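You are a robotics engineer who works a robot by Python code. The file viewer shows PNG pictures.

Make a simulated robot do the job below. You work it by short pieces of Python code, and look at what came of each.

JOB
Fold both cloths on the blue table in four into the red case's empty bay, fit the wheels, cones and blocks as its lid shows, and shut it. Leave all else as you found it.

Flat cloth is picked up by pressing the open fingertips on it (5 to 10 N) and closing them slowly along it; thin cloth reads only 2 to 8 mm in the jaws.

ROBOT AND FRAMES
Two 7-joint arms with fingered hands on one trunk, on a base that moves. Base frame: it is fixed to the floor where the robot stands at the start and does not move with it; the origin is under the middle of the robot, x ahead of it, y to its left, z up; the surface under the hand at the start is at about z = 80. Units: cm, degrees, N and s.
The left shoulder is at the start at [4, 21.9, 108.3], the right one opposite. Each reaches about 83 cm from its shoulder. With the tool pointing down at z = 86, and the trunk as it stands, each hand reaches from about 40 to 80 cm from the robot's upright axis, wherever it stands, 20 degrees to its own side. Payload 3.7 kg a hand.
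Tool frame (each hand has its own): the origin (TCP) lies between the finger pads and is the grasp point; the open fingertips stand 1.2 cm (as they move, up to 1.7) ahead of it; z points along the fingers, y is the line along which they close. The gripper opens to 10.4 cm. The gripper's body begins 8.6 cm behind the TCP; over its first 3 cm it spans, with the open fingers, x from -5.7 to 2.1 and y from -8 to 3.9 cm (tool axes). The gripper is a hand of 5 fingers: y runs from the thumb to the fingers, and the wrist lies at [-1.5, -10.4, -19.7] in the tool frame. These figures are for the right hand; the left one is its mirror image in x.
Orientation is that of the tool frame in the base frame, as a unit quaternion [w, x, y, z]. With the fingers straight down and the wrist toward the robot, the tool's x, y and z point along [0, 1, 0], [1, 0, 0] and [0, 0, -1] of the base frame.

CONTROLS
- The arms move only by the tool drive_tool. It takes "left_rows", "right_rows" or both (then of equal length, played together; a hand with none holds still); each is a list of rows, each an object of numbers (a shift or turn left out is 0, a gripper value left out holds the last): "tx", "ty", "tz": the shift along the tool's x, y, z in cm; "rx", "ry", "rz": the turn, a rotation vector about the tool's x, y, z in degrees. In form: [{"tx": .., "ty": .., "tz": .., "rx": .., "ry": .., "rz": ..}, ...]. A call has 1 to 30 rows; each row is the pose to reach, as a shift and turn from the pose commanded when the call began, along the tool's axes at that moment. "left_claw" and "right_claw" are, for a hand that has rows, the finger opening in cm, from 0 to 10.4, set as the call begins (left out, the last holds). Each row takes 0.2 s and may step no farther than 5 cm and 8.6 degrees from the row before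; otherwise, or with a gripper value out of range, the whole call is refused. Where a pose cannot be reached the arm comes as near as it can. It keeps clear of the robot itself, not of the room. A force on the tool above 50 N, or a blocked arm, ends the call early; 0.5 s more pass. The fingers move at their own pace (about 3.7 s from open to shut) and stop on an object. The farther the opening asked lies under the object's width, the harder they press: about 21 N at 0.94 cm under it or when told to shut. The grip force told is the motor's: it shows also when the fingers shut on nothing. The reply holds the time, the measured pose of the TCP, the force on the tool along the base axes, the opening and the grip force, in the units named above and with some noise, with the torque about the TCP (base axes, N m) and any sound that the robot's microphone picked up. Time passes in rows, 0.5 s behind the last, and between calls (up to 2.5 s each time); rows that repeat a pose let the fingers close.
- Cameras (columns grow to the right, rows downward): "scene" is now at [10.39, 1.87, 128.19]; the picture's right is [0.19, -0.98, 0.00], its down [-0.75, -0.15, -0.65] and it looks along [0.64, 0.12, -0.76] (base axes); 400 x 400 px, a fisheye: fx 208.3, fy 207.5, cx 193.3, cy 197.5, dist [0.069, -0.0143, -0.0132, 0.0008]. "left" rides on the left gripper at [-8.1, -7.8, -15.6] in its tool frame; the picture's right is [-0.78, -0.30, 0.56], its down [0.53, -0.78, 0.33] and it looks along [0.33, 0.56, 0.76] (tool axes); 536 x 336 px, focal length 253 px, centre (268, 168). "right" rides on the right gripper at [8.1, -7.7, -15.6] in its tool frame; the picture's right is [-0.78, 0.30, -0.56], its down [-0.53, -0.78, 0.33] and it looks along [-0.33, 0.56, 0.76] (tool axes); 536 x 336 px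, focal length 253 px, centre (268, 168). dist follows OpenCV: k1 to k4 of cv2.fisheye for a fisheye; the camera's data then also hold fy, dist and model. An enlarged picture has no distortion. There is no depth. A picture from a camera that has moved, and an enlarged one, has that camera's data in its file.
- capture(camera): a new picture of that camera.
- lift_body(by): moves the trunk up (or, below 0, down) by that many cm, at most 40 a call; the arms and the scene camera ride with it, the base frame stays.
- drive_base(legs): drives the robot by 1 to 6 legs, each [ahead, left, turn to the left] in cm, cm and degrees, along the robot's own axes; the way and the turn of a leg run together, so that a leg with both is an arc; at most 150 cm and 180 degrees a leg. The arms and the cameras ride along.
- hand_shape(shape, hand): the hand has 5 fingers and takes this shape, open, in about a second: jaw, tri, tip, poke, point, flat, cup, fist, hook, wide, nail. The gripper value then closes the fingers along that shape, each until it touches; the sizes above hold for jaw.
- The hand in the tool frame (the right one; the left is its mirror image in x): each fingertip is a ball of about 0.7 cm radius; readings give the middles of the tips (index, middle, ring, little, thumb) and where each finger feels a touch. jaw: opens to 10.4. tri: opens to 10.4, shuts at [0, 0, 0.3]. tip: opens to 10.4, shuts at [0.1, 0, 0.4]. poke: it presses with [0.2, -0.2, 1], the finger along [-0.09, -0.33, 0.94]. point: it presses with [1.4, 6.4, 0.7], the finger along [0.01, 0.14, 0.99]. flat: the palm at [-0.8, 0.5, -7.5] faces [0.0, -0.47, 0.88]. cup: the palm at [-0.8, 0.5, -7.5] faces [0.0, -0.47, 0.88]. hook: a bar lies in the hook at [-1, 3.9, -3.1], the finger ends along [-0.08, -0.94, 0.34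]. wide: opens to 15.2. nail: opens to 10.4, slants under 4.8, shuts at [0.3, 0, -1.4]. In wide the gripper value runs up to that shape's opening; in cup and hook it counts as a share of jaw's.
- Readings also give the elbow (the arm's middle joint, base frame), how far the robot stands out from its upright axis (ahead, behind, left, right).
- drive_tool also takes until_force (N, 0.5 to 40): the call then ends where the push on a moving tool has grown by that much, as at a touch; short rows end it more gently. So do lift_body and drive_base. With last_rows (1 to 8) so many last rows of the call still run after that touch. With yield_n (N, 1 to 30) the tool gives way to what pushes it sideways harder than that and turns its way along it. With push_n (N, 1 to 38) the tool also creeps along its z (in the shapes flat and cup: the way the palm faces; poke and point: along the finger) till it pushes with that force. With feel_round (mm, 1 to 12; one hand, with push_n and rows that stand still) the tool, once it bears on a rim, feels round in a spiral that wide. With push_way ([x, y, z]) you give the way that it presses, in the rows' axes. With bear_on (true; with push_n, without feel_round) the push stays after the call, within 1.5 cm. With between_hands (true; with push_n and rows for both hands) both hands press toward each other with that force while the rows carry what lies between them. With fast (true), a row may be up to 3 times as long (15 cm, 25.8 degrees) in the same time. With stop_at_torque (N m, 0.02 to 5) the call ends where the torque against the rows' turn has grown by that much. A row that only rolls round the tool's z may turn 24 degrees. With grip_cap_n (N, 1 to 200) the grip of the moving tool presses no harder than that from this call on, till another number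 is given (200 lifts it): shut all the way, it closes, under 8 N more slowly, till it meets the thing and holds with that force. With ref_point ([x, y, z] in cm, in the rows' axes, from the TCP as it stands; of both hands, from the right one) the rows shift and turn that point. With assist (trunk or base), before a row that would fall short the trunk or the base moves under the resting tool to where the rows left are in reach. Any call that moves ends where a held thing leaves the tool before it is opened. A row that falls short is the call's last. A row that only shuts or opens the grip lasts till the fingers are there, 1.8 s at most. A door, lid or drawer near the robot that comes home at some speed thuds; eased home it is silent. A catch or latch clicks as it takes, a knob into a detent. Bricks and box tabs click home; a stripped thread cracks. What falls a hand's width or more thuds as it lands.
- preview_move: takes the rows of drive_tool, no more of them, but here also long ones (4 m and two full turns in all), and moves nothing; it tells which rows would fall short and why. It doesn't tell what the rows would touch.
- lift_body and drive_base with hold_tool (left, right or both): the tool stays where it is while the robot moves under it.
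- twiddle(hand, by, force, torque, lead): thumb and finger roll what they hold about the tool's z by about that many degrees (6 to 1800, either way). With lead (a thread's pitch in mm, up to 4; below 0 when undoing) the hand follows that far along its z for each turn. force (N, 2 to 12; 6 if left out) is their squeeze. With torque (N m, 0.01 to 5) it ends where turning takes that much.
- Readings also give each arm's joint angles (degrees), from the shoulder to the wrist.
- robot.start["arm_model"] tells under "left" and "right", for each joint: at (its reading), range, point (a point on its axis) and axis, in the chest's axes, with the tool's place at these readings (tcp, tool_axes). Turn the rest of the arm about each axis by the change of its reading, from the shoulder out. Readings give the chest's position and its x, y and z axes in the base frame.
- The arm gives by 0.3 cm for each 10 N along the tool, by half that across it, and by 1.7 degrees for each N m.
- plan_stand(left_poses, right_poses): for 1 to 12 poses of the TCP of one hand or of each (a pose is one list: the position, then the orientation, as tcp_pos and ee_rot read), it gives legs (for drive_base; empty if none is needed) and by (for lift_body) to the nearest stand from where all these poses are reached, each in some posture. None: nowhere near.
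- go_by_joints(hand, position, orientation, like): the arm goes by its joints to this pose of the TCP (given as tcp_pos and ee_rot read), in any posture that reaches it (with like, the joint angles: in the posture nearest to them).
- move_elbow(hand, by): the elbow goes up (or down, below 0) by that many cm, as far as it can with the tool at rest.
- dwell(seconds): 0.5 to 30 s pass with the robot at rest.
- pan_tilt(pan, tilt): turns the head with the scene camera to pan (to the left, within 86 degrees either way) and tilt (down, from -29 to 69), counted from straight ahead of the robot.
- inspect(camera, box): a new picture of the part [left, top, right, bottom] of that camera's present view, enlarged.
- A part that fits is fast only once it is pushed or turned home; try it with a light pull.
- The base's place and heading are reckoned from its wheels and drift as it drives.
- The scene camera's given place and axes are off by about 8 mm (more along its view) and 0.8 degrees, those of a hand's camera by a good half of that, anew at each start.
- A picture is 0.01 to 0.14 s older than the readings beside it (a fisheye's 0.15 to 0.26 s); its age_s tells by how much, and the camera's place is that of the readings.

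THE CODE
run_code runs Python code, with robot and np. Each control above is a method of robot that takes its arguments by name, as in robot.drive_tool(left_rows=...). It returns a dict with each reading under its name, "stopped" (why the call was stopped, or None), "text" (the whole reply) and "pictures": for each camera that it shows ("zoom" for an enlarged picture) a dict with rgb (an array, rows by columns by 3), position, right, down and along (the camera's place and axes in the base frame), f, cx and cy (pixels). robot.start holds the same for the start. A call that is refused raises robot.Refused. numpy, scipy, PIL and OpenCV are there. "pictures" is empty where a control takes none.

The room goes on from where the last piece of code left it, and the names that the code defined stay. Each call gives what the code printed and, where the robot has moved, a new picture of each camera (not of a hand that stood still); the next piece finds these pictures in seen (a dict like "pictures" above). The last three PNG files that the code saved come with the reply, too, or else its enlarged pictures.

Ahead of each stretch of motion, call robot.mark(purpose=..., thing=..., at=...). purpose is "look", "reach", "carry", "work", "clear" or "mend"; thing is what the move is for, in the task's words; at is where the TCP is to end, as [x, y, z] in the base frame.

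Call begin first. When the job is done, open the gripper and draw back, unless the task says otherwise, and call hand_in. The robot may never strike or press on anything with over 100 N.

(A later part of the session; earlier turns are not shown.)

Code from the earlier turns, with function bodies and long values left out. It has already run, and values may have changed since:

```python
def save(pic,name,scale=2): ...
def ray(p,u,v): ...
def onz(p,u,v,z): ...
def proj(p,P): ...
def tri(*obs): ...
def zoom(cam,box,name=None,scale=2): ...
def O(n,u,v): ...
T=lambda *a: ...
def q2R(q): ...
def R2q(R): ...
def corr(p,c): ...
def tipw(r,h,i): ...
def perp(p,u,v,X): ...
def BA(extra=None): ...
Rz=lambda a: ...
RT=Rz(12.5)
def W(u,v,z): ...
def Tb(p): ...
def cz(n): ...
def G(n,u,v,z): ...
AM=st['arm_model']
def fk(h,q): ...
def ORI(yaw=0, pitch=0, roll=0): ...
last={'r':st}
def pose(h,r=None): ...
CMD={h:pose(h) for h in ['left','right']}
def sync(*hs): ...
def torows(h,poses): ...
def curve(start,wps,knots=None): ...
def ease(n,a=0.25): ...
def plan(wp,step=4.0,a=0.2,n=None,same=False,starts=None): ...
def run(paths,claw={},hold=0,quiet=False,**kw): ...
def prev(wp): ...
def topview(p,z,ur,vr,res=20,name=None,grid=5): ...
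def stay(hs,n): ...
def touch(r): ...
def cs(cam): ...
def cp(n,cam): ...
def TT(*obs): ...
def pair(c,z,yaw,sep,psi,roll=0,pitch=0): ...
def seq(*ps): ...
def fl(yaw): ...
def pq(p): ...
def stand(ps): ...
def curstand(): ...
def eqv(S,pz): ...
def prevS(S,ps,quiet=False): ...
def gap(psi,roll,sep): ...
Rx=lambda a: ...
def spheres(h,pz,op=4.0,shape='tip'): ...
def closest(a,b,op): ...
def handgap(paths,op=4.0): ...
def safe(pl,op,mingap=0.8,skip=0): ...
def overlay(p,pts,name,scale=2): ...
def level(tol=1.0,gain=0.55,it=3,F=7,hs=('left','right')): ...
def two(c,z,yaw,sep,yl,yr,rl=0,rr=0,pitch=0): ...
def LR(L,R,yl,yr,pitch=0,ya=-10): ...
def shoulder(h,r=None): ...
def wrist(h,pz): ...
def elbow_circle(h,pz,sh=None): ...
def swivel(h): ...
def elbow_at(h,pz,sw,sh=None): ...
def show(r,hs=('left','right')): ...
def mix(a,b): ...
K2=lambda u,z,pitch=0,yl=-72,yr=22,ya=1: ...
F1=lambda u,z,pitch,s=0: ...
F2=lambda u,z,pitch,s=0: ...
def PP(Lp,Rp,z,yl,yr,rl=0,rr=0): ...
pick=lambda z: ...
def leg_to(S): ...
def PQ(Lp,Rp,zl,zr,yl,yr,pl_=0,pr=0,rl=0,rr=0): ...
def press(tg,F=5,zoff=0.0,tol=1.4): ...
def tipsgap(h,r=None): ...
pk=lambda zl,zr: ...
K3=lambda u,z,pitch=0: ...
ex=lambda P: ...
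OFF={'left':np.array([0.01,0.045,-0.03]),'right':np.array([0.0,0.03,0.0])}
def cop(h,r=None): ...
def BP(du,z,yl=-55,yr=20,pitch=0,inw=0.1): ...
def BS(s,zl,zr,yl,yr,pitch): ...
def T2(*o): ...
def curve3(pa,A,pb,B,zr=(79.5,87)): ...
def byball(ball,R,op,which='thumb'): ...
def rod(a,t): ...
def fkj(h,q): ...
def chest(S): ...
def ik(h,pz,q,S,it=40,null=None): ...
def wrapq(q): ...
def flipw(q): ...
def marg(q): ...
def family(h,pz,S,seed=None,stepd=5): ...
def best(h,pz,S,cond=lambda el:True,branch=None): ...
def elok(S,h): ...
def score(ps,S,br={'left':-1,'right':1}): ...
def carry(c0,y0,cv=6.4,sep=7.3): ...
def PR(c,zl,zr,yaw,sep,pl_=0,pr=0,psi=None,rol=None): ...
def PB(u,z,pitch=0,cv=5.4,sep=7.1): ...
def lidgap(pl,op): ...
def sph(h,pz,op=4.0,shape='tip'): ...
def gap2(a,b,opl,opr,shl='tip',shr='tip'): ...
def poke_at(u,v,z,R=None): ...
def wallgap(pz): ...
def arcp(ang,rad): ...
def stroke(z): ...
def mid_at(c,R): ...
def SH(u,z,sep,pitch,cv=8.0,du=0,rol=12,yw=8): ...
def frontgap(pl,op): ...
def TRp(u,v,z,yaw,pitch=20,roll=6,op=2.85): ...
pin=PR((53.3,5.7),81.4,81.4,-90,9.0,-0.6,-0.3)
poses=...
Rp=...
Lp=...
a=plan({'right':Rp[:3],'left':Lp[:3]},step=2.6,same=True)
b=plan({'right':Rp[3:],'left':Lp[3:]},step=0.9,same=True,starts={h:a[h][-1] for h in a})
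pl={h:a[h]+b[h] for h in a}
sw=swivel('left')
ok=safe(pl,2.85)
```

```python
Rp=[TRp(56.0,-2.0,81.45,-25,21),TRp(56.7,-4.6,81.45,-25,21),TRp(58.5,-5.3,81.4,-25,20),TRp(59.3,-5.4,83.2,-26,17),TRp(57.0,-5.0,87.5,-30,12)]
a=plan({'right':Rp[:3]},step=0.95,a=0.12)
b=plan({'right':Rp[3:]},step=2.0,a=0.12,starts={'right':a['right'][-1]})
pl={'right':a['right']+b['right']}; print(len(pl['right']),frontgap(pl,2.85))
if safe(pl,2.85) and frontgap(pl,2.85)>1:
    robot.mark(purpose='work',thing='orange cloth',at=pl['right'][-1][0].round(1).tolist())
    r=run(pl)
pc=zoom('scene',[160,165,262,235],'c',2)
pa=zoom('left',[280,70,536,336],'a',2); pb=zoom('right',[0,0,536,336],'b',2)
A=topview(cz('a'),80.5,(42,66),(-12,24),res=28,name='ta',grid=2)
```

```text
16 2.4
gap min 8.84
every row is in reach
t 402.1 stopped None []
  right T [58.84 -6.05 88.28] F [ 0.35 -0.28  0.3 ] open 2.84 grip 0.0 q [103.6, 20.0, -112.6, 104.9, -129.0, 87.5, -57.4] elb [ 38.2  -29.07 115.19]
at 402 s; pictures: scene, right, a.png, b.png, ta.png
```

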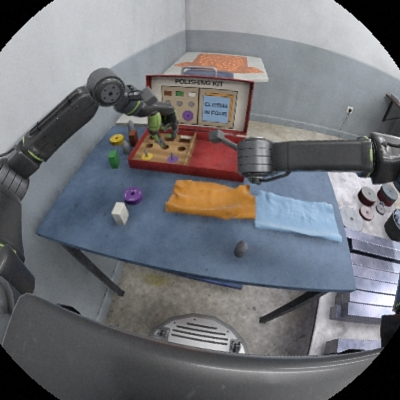

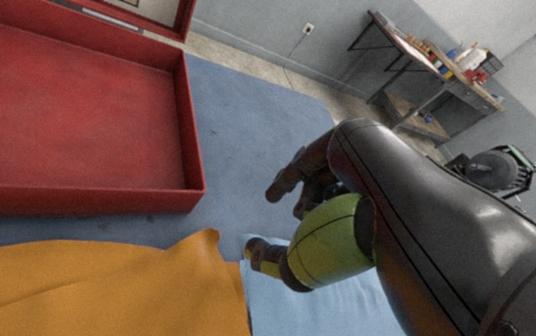

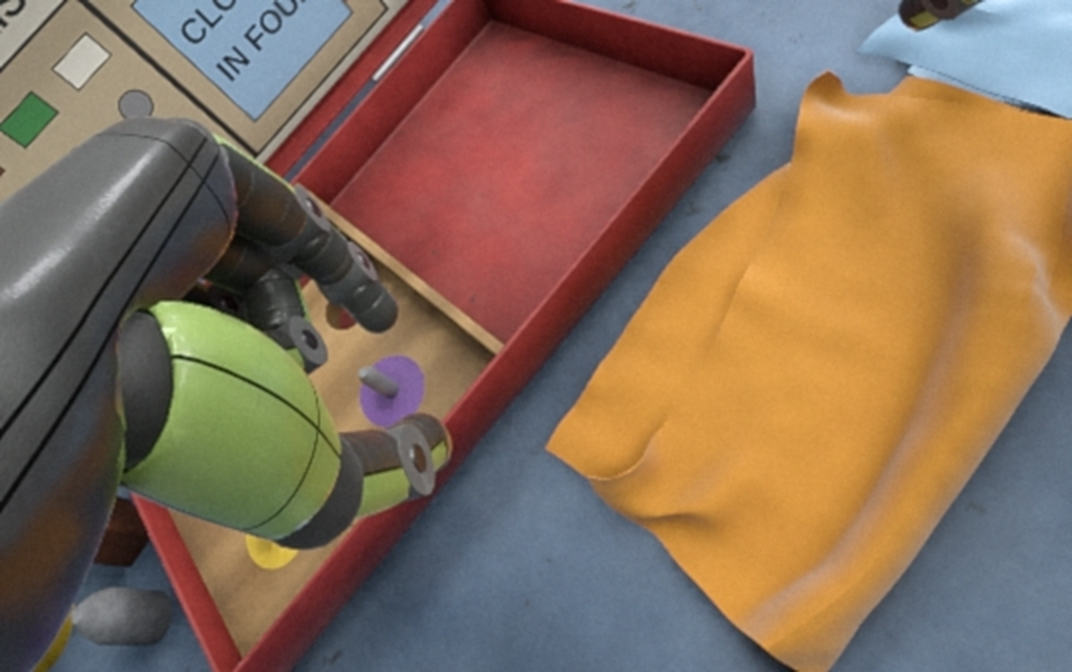

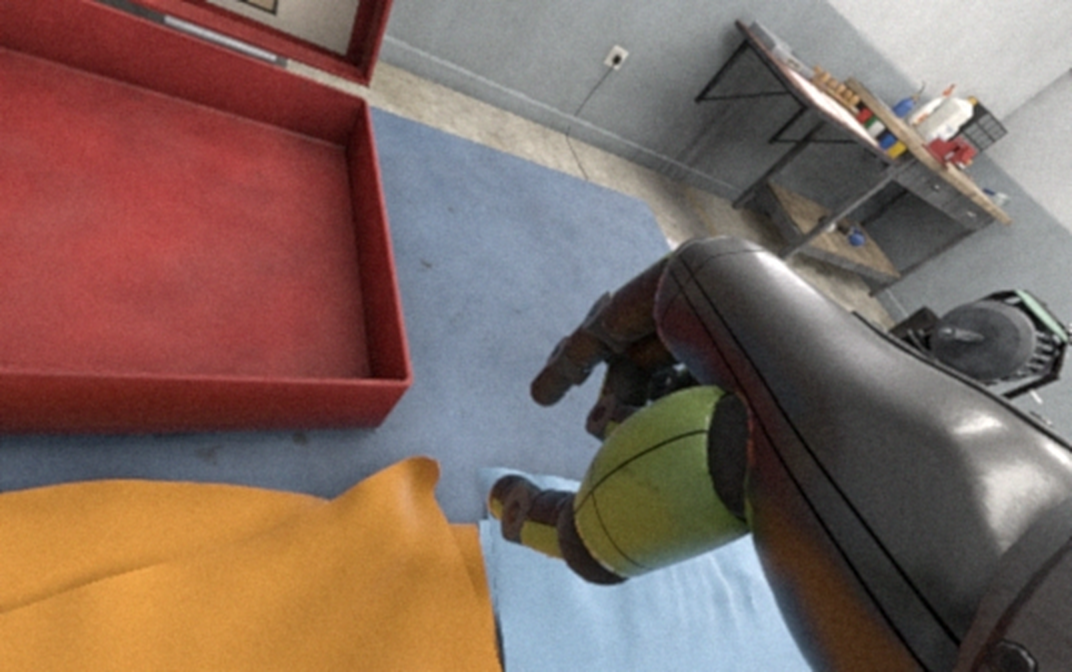

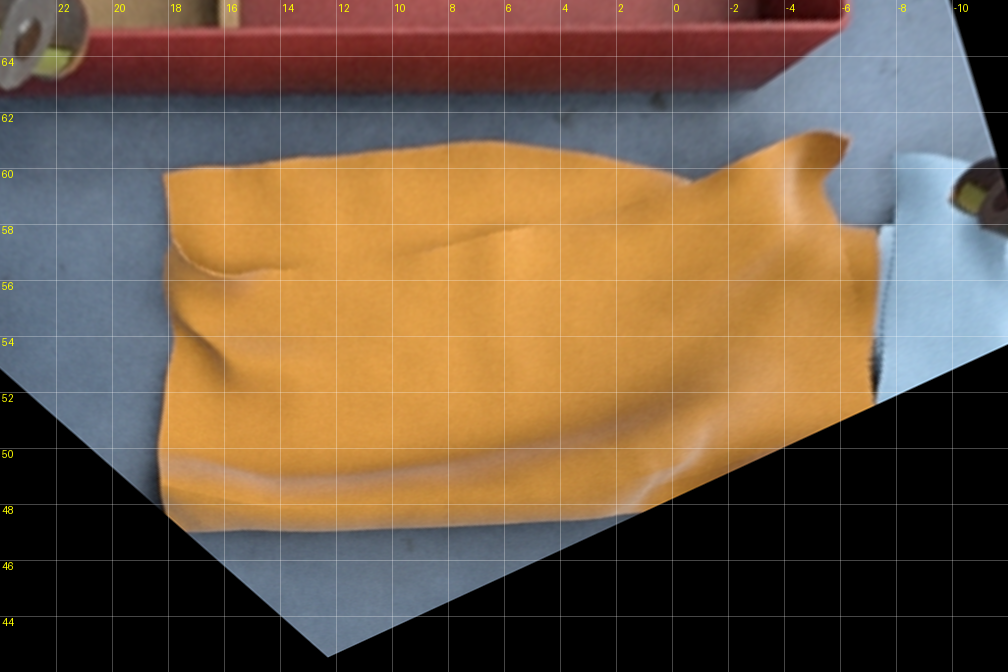

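```python
C=topview(cz('c'),80.5,(42,66),(-12,24),res=28,name='tc',grid=2)
for psi in (18,20,22,24,26,29):
    print(psi,[(rol,gap2(*PR((53.3,5.7),81.4,81.4,-90,8.6,-0.6,-0.3,psi,rol).values(),4.2,4.2)) for rol in (9,11,13)])
S1=np.array([16,2,4,108.8])
for psi,rol in ((22,11),(24,11),(22,13)):
    pin=PR((53.3,5.7),81.4,81.4,-90,8.6,-0.6,-0.3,psi,rol); print(psi,rol,score(pin,S1),best('right',pin['right'],S1,elok(S1,'right'),1),best('left',pin['left'],S1,elok(S1,'left'),-1))
```

```text
18 [(9, (-1.6, (0, 0))), (11, (-0.4, (0, 0))), (13, (0.8, (0, 0)))]
20 [(9, (-0.9, (0, 0))), (11, (0.3, (0, 0))), (13, (1.5, (0, 0)))]
22 [(9, (-0.2, (0, 0))), (11, (1.0, (0, 0))), (13, (2.1, (0, 0)))]
24 [(9, (0.5, (0, 0))), (11, (1.6, (0, 0))), (13, (2.8, (0, 0)))]
26 [(9, (1.2, (0, 0))), (11, (2.3, (0, 0))), (13, (3.4, (3, 3)))]
29 [(9, (2.2, (0, 0))), (11, (3.0, (3, 3))), (13, (3.1, (3, 3)))]
22 11 [42, 13] (13, [100, -10, -113, 108, -92, 102, 12], [52.0, -11.0, 113.0]) (42, [82, 21, -94, 78, 122, -73, -63], [48.0, 36.0, 105.0])
24 11 [41, 13] (13, [101, -10, -113, 109, -93, 101, 11], [51.0, -11.0, 114.0]) (41, [83, 20, -95, 77, 123, -74, -65], [48.0, 35.0, 105.0])
22 13 [40, 13] (13, [100, -10, -113, 109, -94, 102, 14], [51.0, -10.0, 113.0]) (40, [82, 20, -94, 76, 123, -75, -63], [48.0, 35.0, 105.0])
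at 402 s; pictures: tc.png
```

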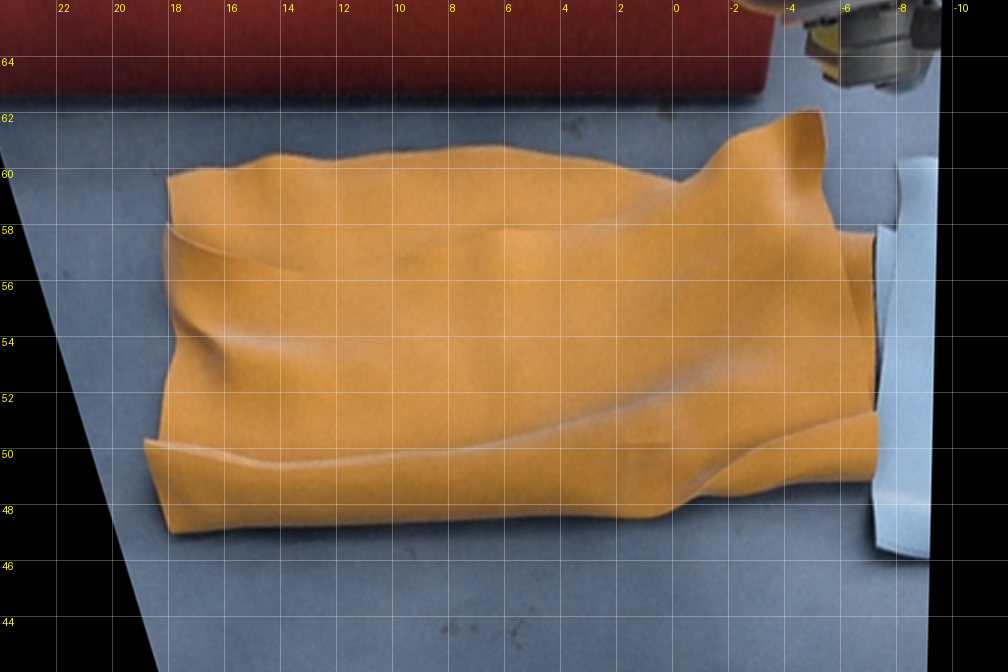

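```python
def PP(L,R,z,psi=(24,24),rol=(11,11),pit=(-0.6,-0.3),yaw=-90): return PQ(L,R,z,z,yaw-psi[0],yaw+psi[1],pit[0],pit[1],-rol[0],rol[1])
for uL in (57.2,57.6):
  for psi,rol in (((24,24),(11,11)),((28,24),(6,14)),((30,24),(3,16)),((26,26),(7,13))):
    p=PP((uL,5.7),(49.2,5.7),81.25,psi,rol)
    C_,rr=spheres('left',p['left'],4.2); T_=C_@RT
    d=np.sqrt(np.maximum(63.0-T_[:,0],0)**2+np.maximum(T_[:,2]-84.35,0)**2)-rr
    print(uL,psi,rol,gap2(p['left'],p['right'],4.2,4.2),d.min().round(1),d.argmin(),T_[d.argmin()].round(1),score(p,S1))
print(last['r']['left_fingertips'])
```

```text
57.2 (24, 24) (11, 11) (1.0, (0, 0)) 1.0 21 [61.7  2.6 85.8] [41, 13]
57.2 (28, 24) (6, 14) (1.4, (0, 0)) 1.7 21 [61.1  2.4 86.2] [42, 13]
57.2 (30, 24) (3, 16) (1.8, (0, 0)) 2.1 21 [60.7  2.4 86.5] [44, 12]
57.2 (26, 26) (7, 13) (1.2, (0, 0)) 1.5 21 [61.3  2.5 86.2] [42, 13]
57.6 (24, 24) (11, 11) (1.4, (0, 0)) 0.7 21 [62.1  2.6 85.8] [41, 13]
57.6 (28, 24) (6, 14) (1.8, (0, 0)) 1.4 21 [61.5  2.4 86.2] [41, 13]
57.6 (30, 24) (3, 16) (2.2, (0, 0)) 1.9 21 [61.1  2.4 86.5] [43, 12]
57.6 (26, 26) (7, 13) (1.6, (0, 0)) 1.2 21 [61.7  2.5 86.2] [42, 13]
[[0.04, 2.09, 0.43], [0.86, -0.4, -4.73], [2.47, -0.71, -5.54], [3.6, -0.74, -6.21], [0.06, -2.16, 0.33]]
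at 402 s; pictures: none, as the robot has not moved
```

```python
KW=dict(psi=(28,24),rol=(6,14))
mid={'left':(W(58.0,12.5,92.5),ORI(-72,2,-7)),'right':(W(49.5,-2.0,88.0),ORI(-56,3,12))}
S0=curstand()
print(score(mid,S0),score(mid,S1),gap2(mid['left'],mid['right'],4.2,4.2))
for h,br in (('left',-1),('right',1)):
    print(h,best(h,mid[h],S0,elok(S0,h),br),best(h,mid[h],S1,elok(S1,h),br))
pl=plan(seq(mid),step=2.5,same=True); print(len(pl['left'])); safe(pl,4.2)
sw=swivel('left'); c,Rc=chest(S1); sh=c+Rc@np.array(AM['left']['point'][1]); print(sw,[elbow_at('left',mid['left'],s,sh).round(1) for s in (60,75,90)],leg_to(S1))
```

```text
[47, 26] [38, 14] (7.2, (0, 0))
left (47, [88, 36, -81, 76, 114, -68, -34], [34.0, 41.0, 108.0]) (38, [106, 46, -106, 106, 122, -49, -25], [40.0, 47.0, 115.0])
right (26, [117, 4, -121, 108, -99, 87, -20], [37.0, -20.0, 122.0]) (14, [133, -7, -124, 130, -84, 77, 4], [45.0, -13.0, 129.0])
8
gap [11.1 10.   8.8  8.   7.6  7.4  7.4  7.2]
every row is in reach
71.08413198599925 [array([40.8, 44.1, 98.8]), array([ 40.4,  46.4, 104.4]), array([ 40. ,  47.2, 110.3])] [12.0, -0.2, 3.7]
at 402 s; pictures: scene
```

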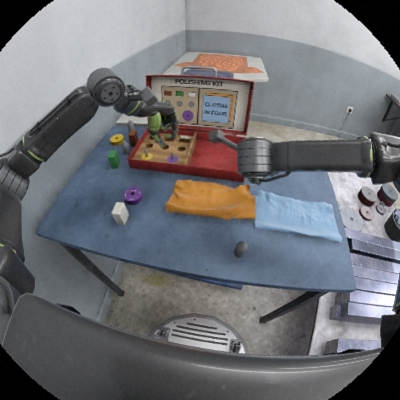

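```python
robot.mark(purpose='reach',thing='orange cloth',at=W(57.6,5.7,81.3).round(1).tolist())
r=run(pl,claw={'left':4.2,'right':4.2})
r=robot.drive_base(legs=[leg_to(S1)],hold_tool='both'); last['r']=r; show(r); print(curstand()); sync()
pre=PP((57.6,5.7),(49.3,5.7),84.6,**KW)
pl=plan(seq(PP((57.7,7.2),(49.3,3.8),87.0,psi=(16,26),rol=(6,14)),pre),step=1.8,same=True); print(len(pl['left'])); ok=safe(pl,4.2); print(ok,frontgap(pl,4.2))
```

```text
t 404.3 stopped None []
  left T [58.04 12.54 92.35] F [ 0.21 -0.46 -0.1 ] open 4.15 grip 0.0 q [75.4, 33.7, -59.7, 77.9, 99.4, -78.5, -30.2] elb [ 34.99  40.07 102.79]
  right T [49.53 -1.92 88.09] F [ 0.46 -0.72  0.3 ] open 4.0 grip 0.1 q [104.7, 9.8, -108.5, 109.6, -108.7, 102.0, -22.3] elb [ 39.15 -23.41 116.09]
t 407.2 stopped None []
  left T [58.04 12.53 92.37] F [ 0.59 -0.13  0.  ] open 4.15 grip 0.1 q [70.9, 42.7, -59.8, 107.6, 97.6, -73.8, -13.3] elb [ 40.95  46.05 101.7 ]
  right T [49.54 -2.02 88.09] F [ 0.3  -0.48  0.7 ] open 4.0 grip 0.0 q [103.4, 7.4, -104.4, 130.9, -97.3, 112.4, 4.5] elb [ 52.82 -19.58 115.7 ]
[ 16.39   2.17   3.8  108.74]
8
gap [6.7 5.3 3.8 2.6 1.6 1.3 1.5 1.7]
every row is in reach
True 2.9
at 407 s; pictures: scene, right, left
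```

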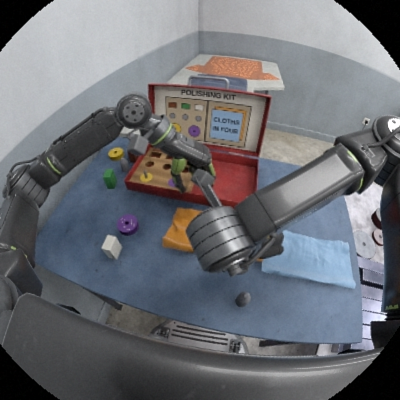

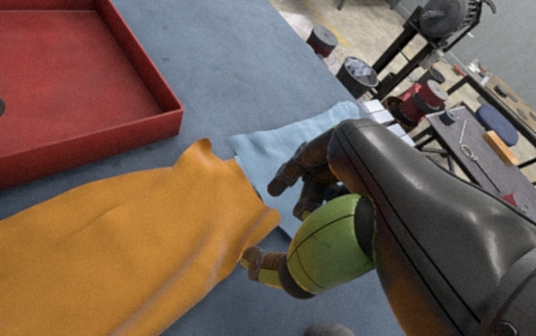

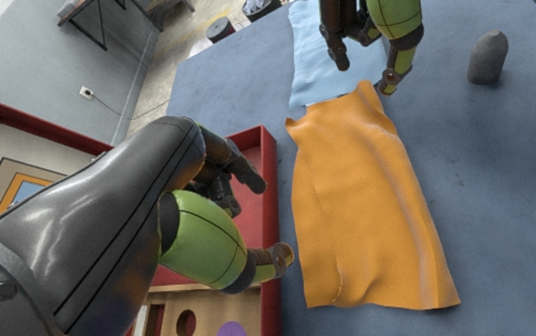

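```python
pa=zoom('left',[200,20,500,336],'a',2); pb=zoom('right',[0,60,340,336],'b',2)
A=topview(cz('a'),80.4,(42,66),(-12,24),res=28,name='ta',grid=2)
B=topview(cz('b'),80.4,(42,66),(-12,24),res=28,name='tb',grid=2)
```

```text
at 407 s; pictures: b.png, ta.png, tb.png
```

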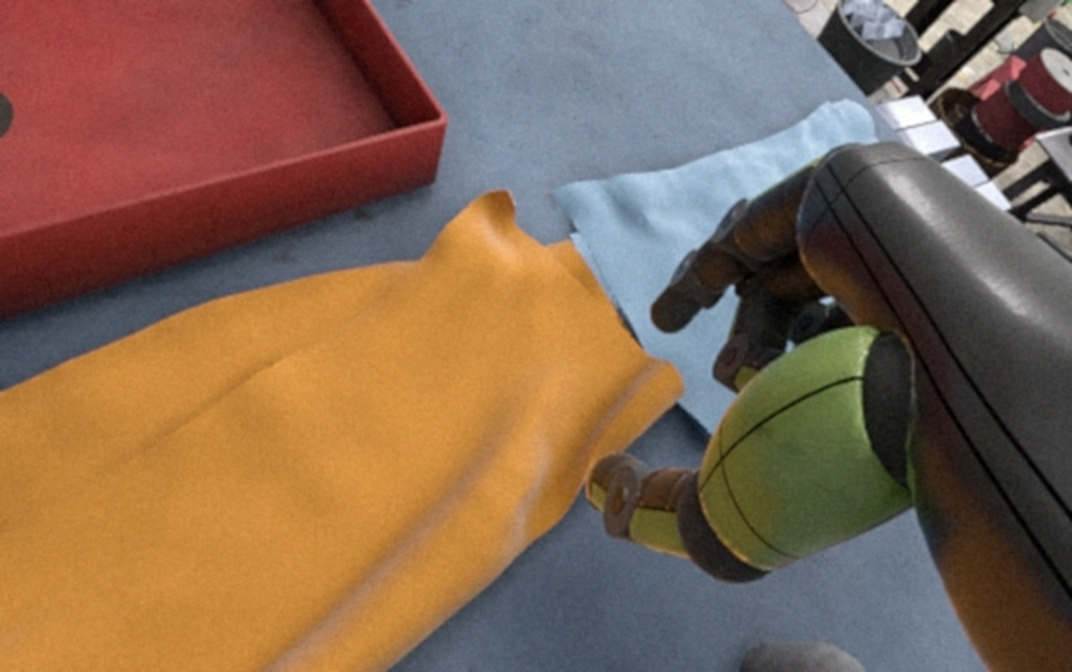

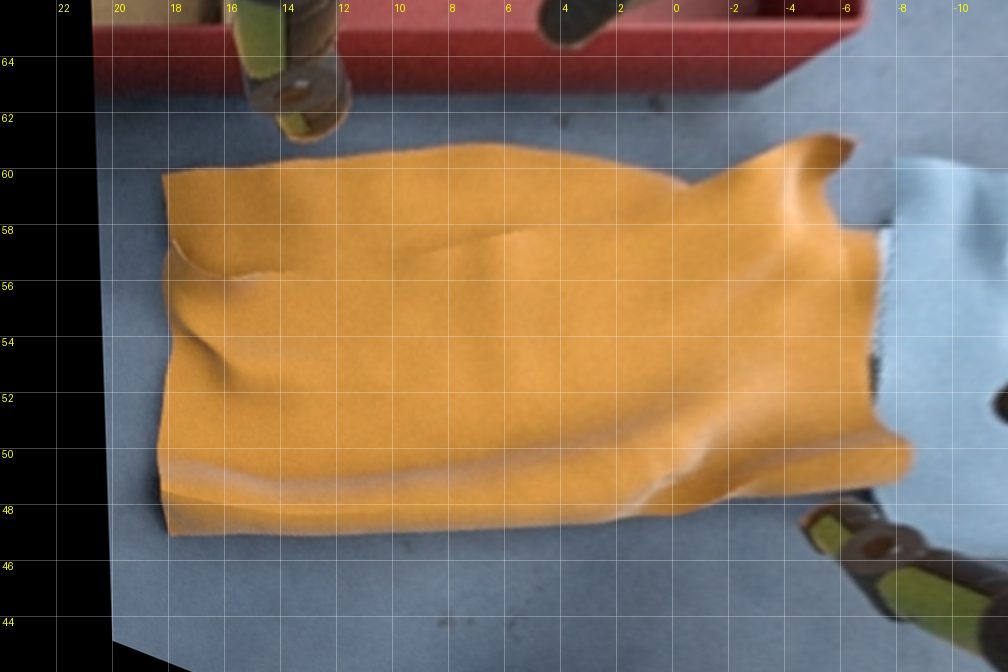

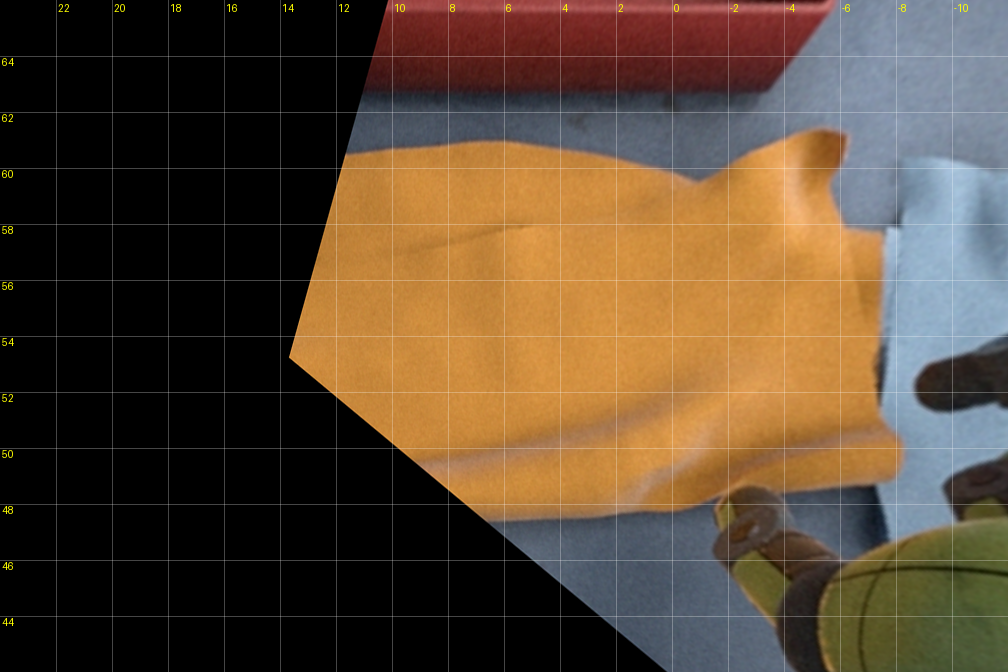

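```python
pre=PP((57.6,5.6),(49.3,5.6),84.2,**KW); low=PP((57.6,5.6),(49.3,5.6),82.0,**KW)
pl=plan(seq(PP((57.8,7.2),(49.2,3.6),87.0,psi=(16,26),rol=(6,14)),pre,low),step=1.8,same=True)
if safe(pl,4.2):
    robot.mark(purpose='reach',thing='orange cloth',at=low['left'][0].round(1).tolist())
    r=run(pl)
    for h in OFF: OFF[h]=np.array(r[h+'_moment'])
    print(OFF)
    if not r['stopped'] and max(np.linalg.norm(r[h+'_force']) for h in OFF)<2.5:
        print(press(PP((57.6,5.6),(49.3,5.6),81.5,**KW),F=8,tol=0.8))
pa=zoom('left',[150,100,450,336],'a',2); pb=zoom('right',[80,100,380,336],'b',2)
```

```text
gap [7.  6.3 5.4 4.4 3.4 2.6 2.  1.6 1.2 1.6 1.7 1.7]
every row is in reach
t 410.2 stopped None []
  left T [57.61  5.58 81.96] F [ 0.21 -0.46 -0.3 ] open 4.15 grip 0.1 q [67.4, 20.0, -69.1, 82.9, 102.0, -87.1, -60.5] elb [46.62 35.14 97.71]
  right T [49.24  5.6  81.96] F [ 0.58 -0.64  0.6 ] open 4.0 grip 0.0 q [89.8, -5.3, -105.1, 112.7, -102.7, 114.5, 12.5] elb [ 52.74 -12.61 108.1 ]
{'left': array([ 0.03,  0.05, -0.05]), 'right': array([0.09, 0.13, 0.01])}
t 411.3 stopped None []
  left T [57.45  5.55 81.47] F [-0.5   0.52  8.8 ] open 4.0 grip 0.0 q [66.6, 19.9, -69.0, 82.6, 101.8, -86.7, -61.4] elb [46.39 35.1  97.3 ]
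  right T [49.39  5.64 80.99] F [-1.37 -1.54  8.5 ] open 4.09 grip 0.0 q [88.9, -5.7, -106.6, 111.5, -104.1, 113.7, 12.1] elb [ 52.66 -12.4  107.62]
cop {'left': np.float64(2.6270265220278572), 'right': np.float64(2.4969942086312935)} {'left': 8.8, 'right': 8.5}
t 412.0 stopped None []
  left T [57.57  5.54 81.41] F [ 0.37 -0.18  8.6 ] open 4.21 grip 0.1 q [66.2, 20.1, -68.6, 82.2, 102.3, -86.5, -61.8] elb [46.33 35.21 97.21]
  right T [49.37  5.77 80.99] F [-0.73 -0.97  8.1 ] open 4.32 grip 0.0 q [88.9, -6.3, -106.7, 110.8, -103.6, 114.2, 12.5] elb [ 52.64 -12.09 107.61]
cop {'left': np.float64(-3.0059794813071576), 'right': np.float64(-2.440788083956864)} {'left': 8.6, 'right': 8.1}
t 413.0 stopped None []
  left T [57.59  5.44 81.4 ] F [ 0.78 -1.1   7.5 ] open 4.32 grip 0.1 q [66.7, 19.7, -69.1, 82.5, 101.5, -86.8, -61.4] elb [46.46 34.97 97.4 ]
  right T [49.44  5.63 80.98] F [-1.03 -1.41  8.4 ] open 4.12 grip 0.1 q [89.0, -5.6, -106.6, 111.6, -104.1, 113.6, 12.3] elb [ 52.66 -12.47 107.61]
cop {'left': np.float64(2.1630367038523572), 'right': np.float64(-0.346324855220722)} {'left': 7.5, 'right': 8.4}
False
at 413 s; pictures: scene, right, left, a.png, b.png
```

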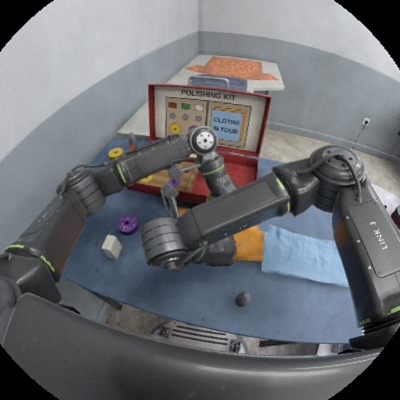

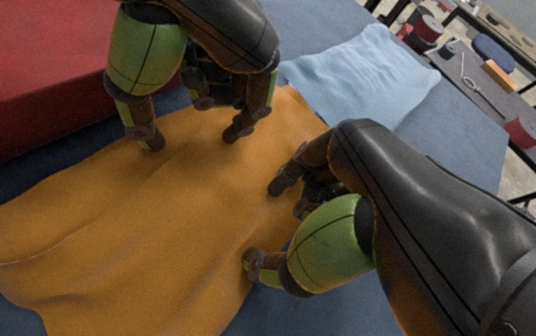

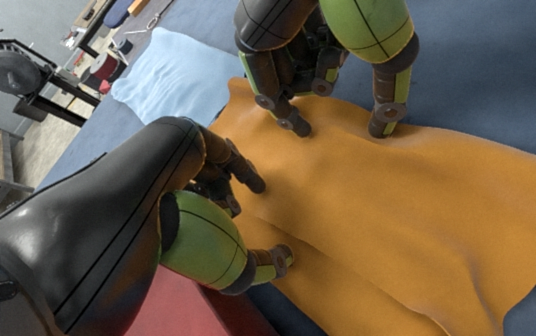

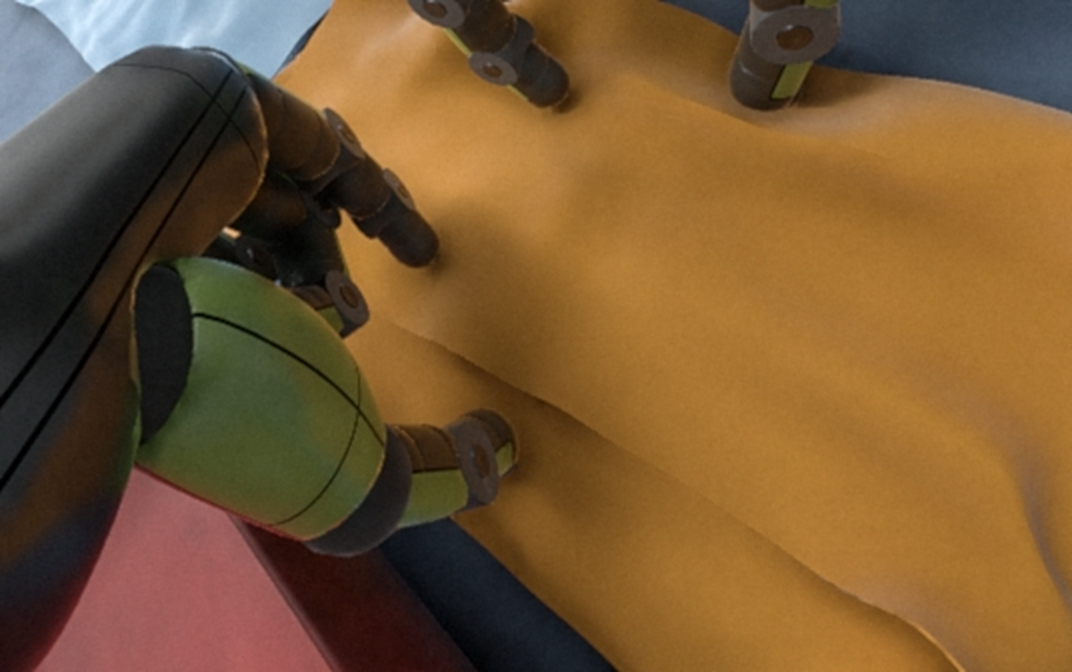

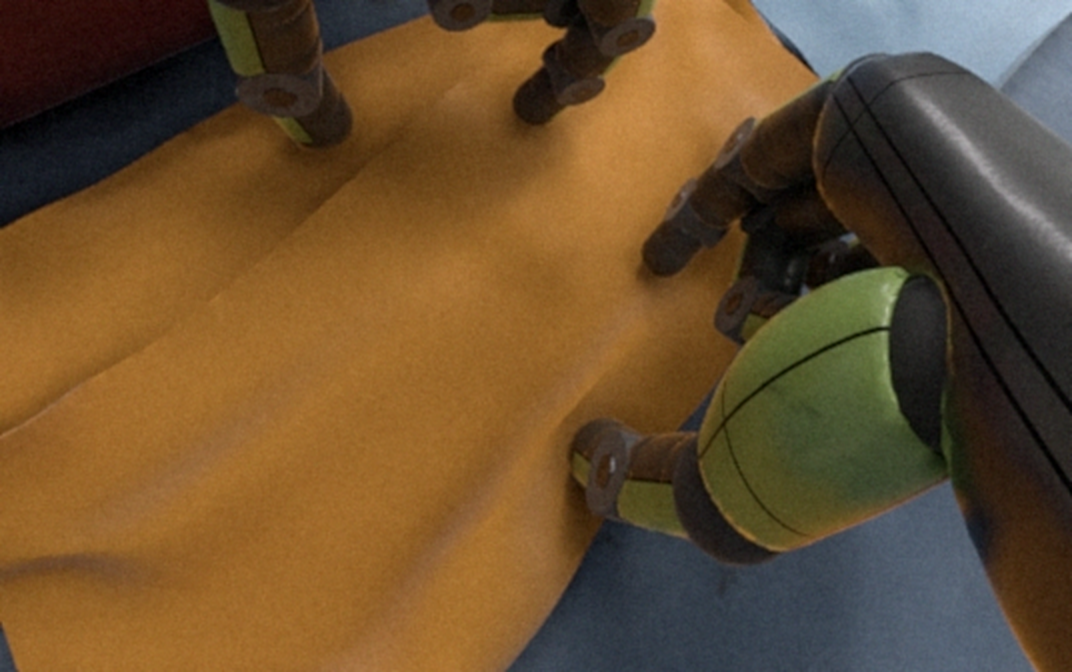

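```python
def press(tg,F=8,tol=0.9,g=0.26):
    hs=tuple(tg)
    r=run(plan({h:[tg[h]] for h in hs},n=1,a=0),hold=3,push_n=F)
    return level(hs,F,tol,g)
def level(hs,F=8,tol=0.9,g=0.26,n=2):
    for i in range(n+1):
        Fz={h:last['r'][h+'_force'][2] for h in hs}; c={h:(cop(h)[1] if Fz[h]>2.2 else 0) for h in hs}; print('cop',c,Fz)
        if all(abs(x)<tol for x in c.values()) and min(Fz.values())>2.2: return True
        if i==n: return False
        run({h:[(CMD[h][0],CMD[h][1]@Rx(-g*np.clip(c[h],-3,3)*(abs(c[h])>0.5)))]*2 for h in hs},push_n=F)
robot.mark(purpose='work',thing='orange cloth',at=CMD['left'][0].round(1).tolist())
H2=('left','right')
if level(H2,tol=1.0,n=1):
    r=run(stay(H2,5),claw={'left':1.8,'right':1.8},push_n=8); print({h:cop(h) for h in H2})
pa=zoom('left',[150,100,450,336],'a',2); pb=zoom('right',[80,100,380,336],'b',2)
```

```text
cop {'left': np.float64(2.1630367038523572), 'right': np.float64(-0.346324855220722)} {'left': 7.5, 'right': 8.4}
t 413.8 stopped None []
  left T [57.56  5.45 81.44] F [ 1.58 -1.17  7.3 ] open 4.12 grip 0.0 q [66.6, 19.7, -68.9, 82.3, 101.8, -86.8, -61.5] elb [46.48 35.05 97.31]
  right T [49.44  5.66 80.97] F [ 0.07 -0.63  7.9 ] open 4.23 grip 0.2 q [88.9, -5.6, -106.6, 111.6, -104.1, 113.6, 12.4] elb [ 52.65 -12.39 107.61]
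cop {'left': np.float64(2.7877185149403942), 'right': np.float64(-0.33612734383378623)} {'left': 7.3, 'right': 7.9}
at 414 s; pictures: scene, a.png, b.png
```

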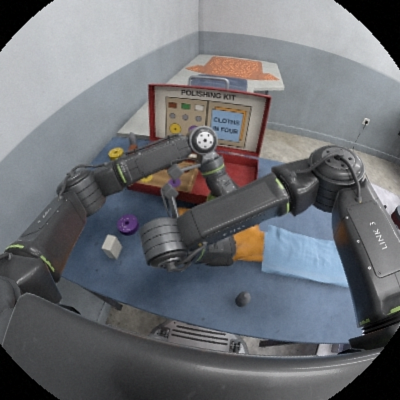

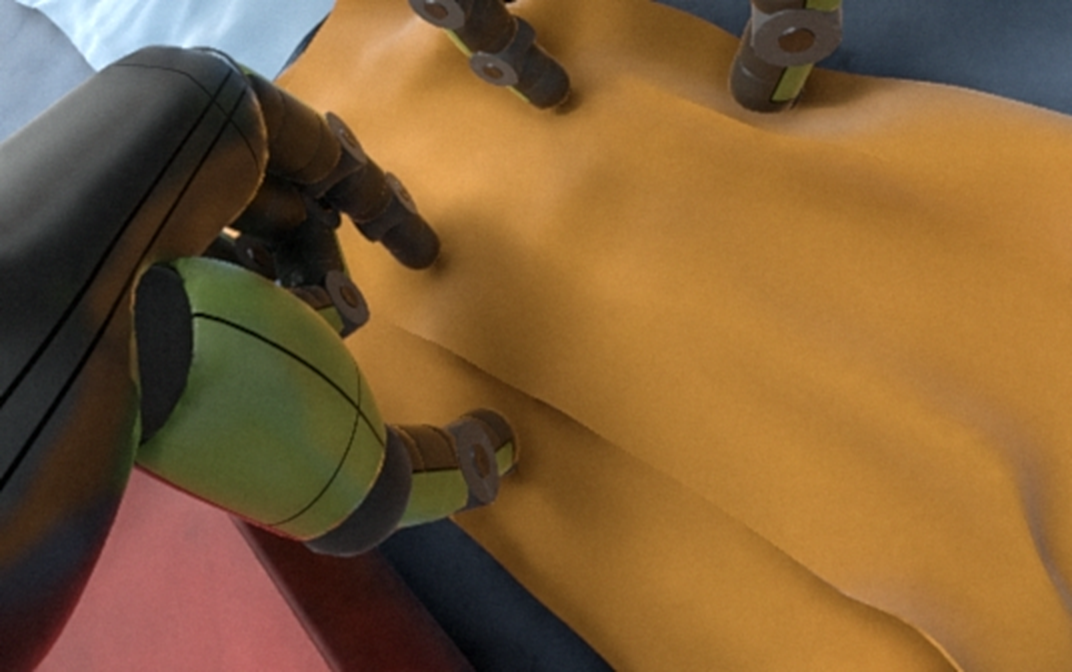

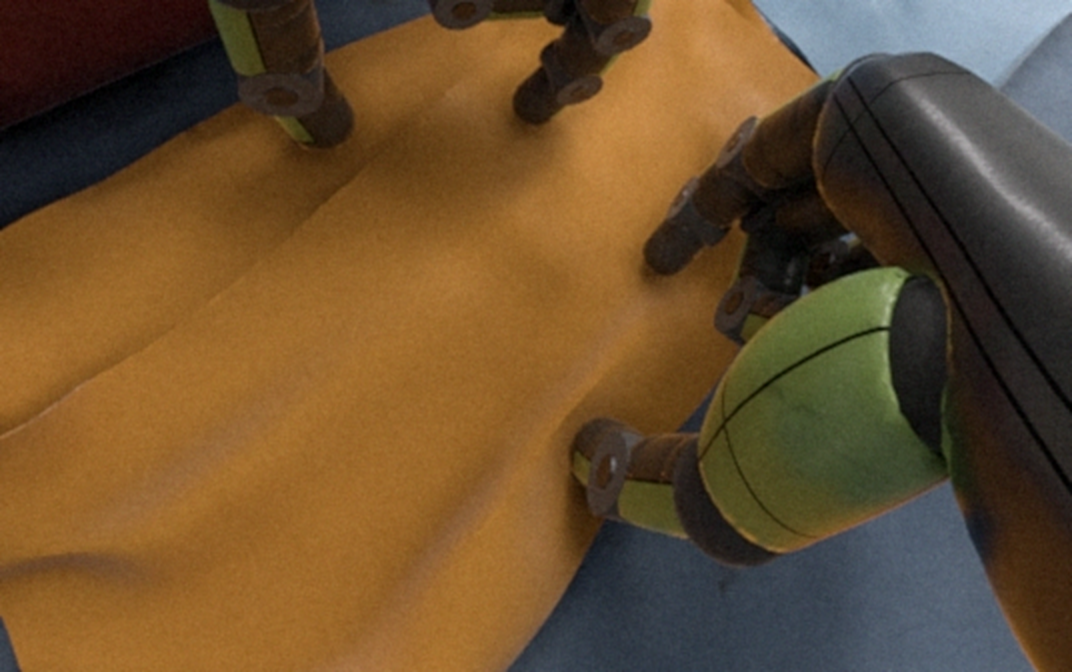

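```python
def tilt(h):
    p,R=pose(h); return round(float(np.degrees(np.arcsin(R[2,1]))),2),[round(float(tipw(last['r'],h,i)[2]),2) for i in (0,4)]
print(tilt('left'),tilt('right'))
r=run({'left':[(CMD['left'][0],CMD['left'][1]@Rx(-0.55))]*2},push_n=8); print(cop('left'),tilt('left')); touch(r); show(r)
```

```text
(0.09, [81.05, 81.18]) (-0.17, [80.63, 80.7])
t 414.7 stopped None []
  left T [57.57  5.49 81.43] F [ 1.7  -1.09  7.4 ] open 4.09 grip 0.2 q [66.4, 20.0, -68.7, 82.3, 102.0, -86.7, -61.8] elb [46.42 35.19 97.2 ]
[-0.02  1.58] (0.66, [81.07, 81.14])
left_moment: [-0.09, 0.07, -0.03]
right_moment: [-0.07, 0.06, -0.02]
right_touch: [-, -, -, -, [-0.63, -3.15, 1.22]]
t 414.7 stopped None []
  left T [57.57  5.49 81.43] F [ 1.7  -1.09  7.4 ] open 4.09 grip 0.2 q [66.4, 20.0, -68.7, 82.3, 102.0, -86.7, -61.8] elb [46.42 35.19 97.2 ]
  right T [49.41  5.67 80.99] F [-0.43 -0.11  8.  ] open 4.06 grip 0.0 q [88.9, -5.7, -106.6, 111.6, -104.1, 113.7, 12.5] elb [ 52.65 -12.39 107.61]
at 415 s; pictures: scene
```

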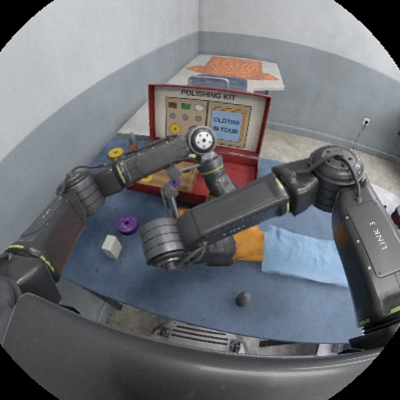

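```python
r=run({'left':[(CMD['left'][0],CMD['left'][1]@Rx(-0.42))]*2},push_n=8); c=cop('left'); print(c,tilt('left'))
if abs(c[1])<1.3:
    r=run(stay(H2,5),claw={'left':1.8,'right':1.8},push_n=8); print({h:cop(h) for h in H2})
pa=zoom('left',[150,100,450,336],'a',2); pb=zoom('right',[80,100,380,336],'b',2)
```

```text
t 415.6 stopped None []
  left T [57.53  5.5  81.42] F [0.46 0.21 8.7 ] open 4.21 grip 0.1 q [66.3, 19.9, -68.6, 82.2, 102.1, -86.7, -61.8] elb [46.39 35.08 97.2 ]
[0.45 0.55] (0.67, [81.06, 81.13])
t 418.1 stopped None []
  left T [57.48  5.47 81.3 ] F [0.  0.  8.6] open 1.19 grip 0.3 q [66.1, 20.0, -68.6, 82.2, 102.1, -86.6, -61.9] elb [46.29 35.12 97.11]
  right T [49.55  5.65 80.81] F [ 0.38 -0.6   8.9 ] open 1.28 grip 0.5 q [88.9, -5.6, -106.8, 111.4, -104.4, 113.4, 12.2] elb [ 52.65 -12.39 107.61]
{'left': array([ 0.31, -0.19]), 'right': array([-0.07,  0.33])}
at 418 s; pictures: scene, right, left, a.png, b.png
```

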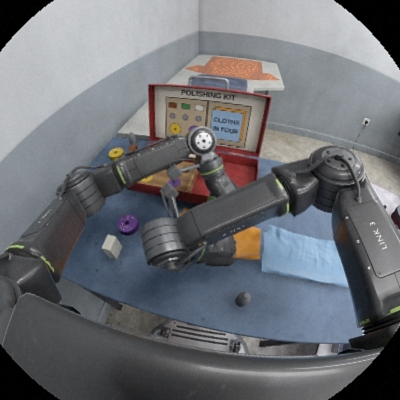

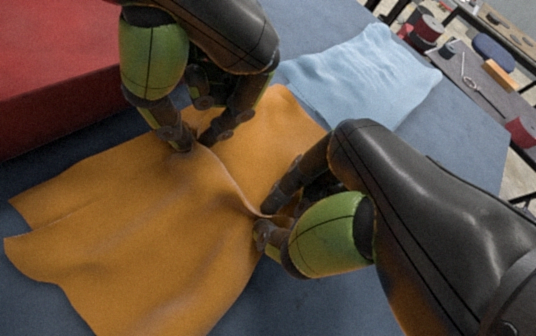

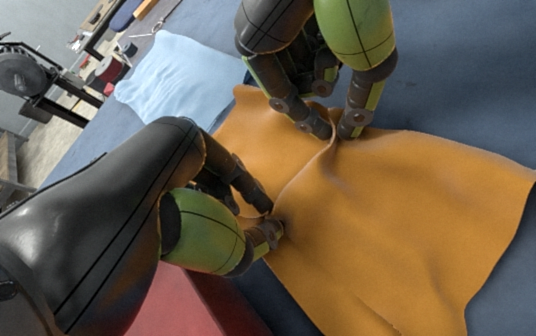

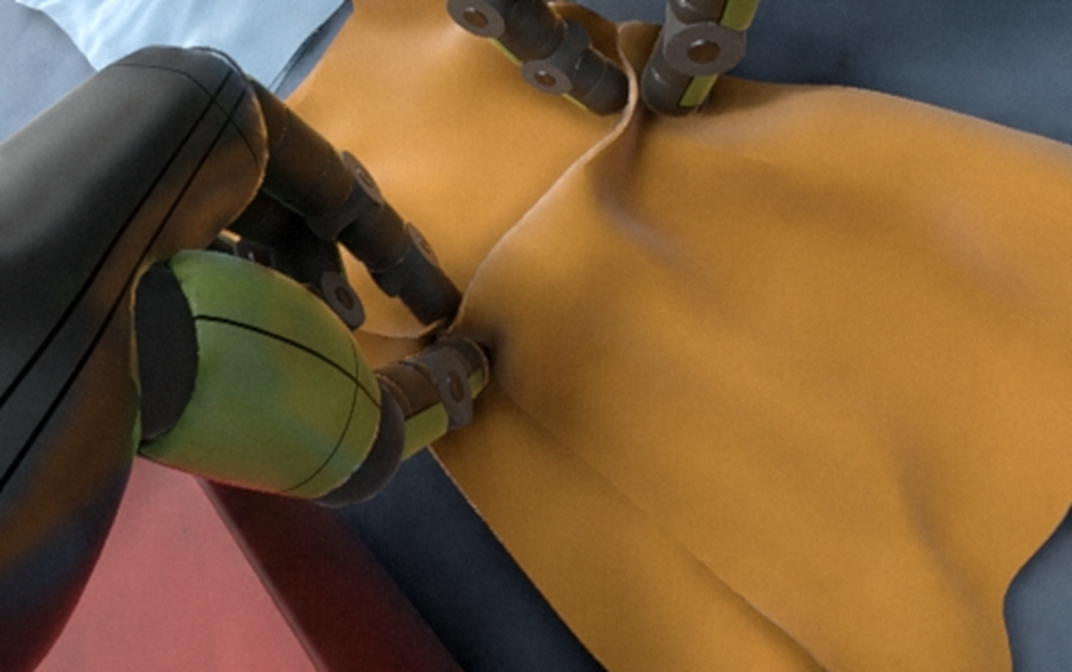

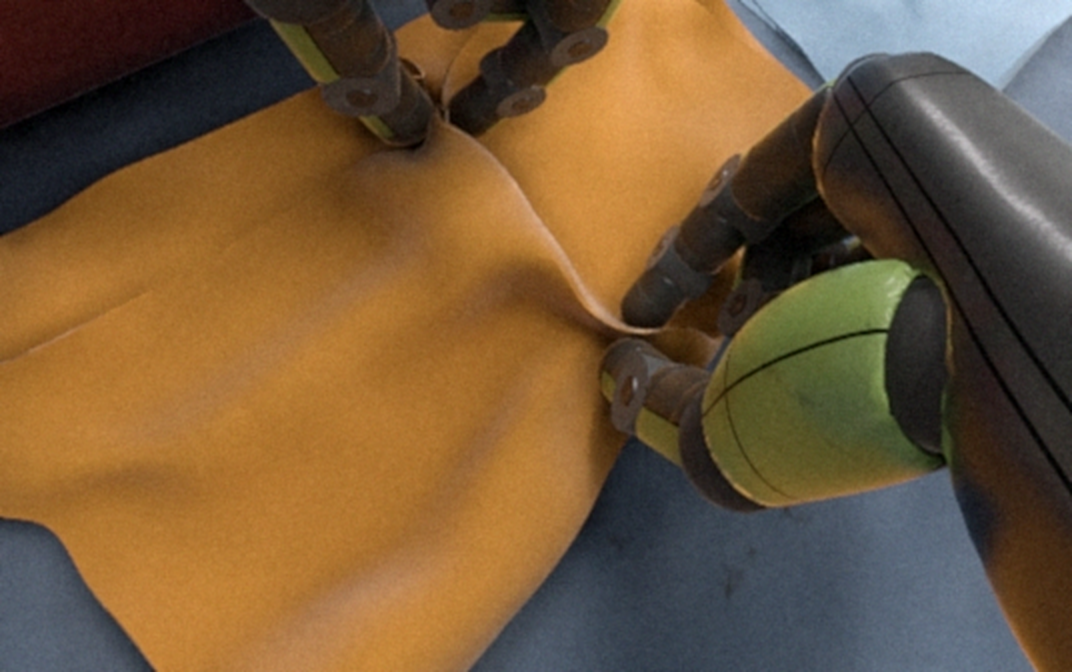

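```python
pb=zoom('right',[165,105,245,165],'b',2); pa=zoom('left',[230,185,310,245],'a',2); pb2=zoom('left',[285,95,365,155],'d',2)
```

```text
at 418 s; pictures: b.png, a.png, d.png
```

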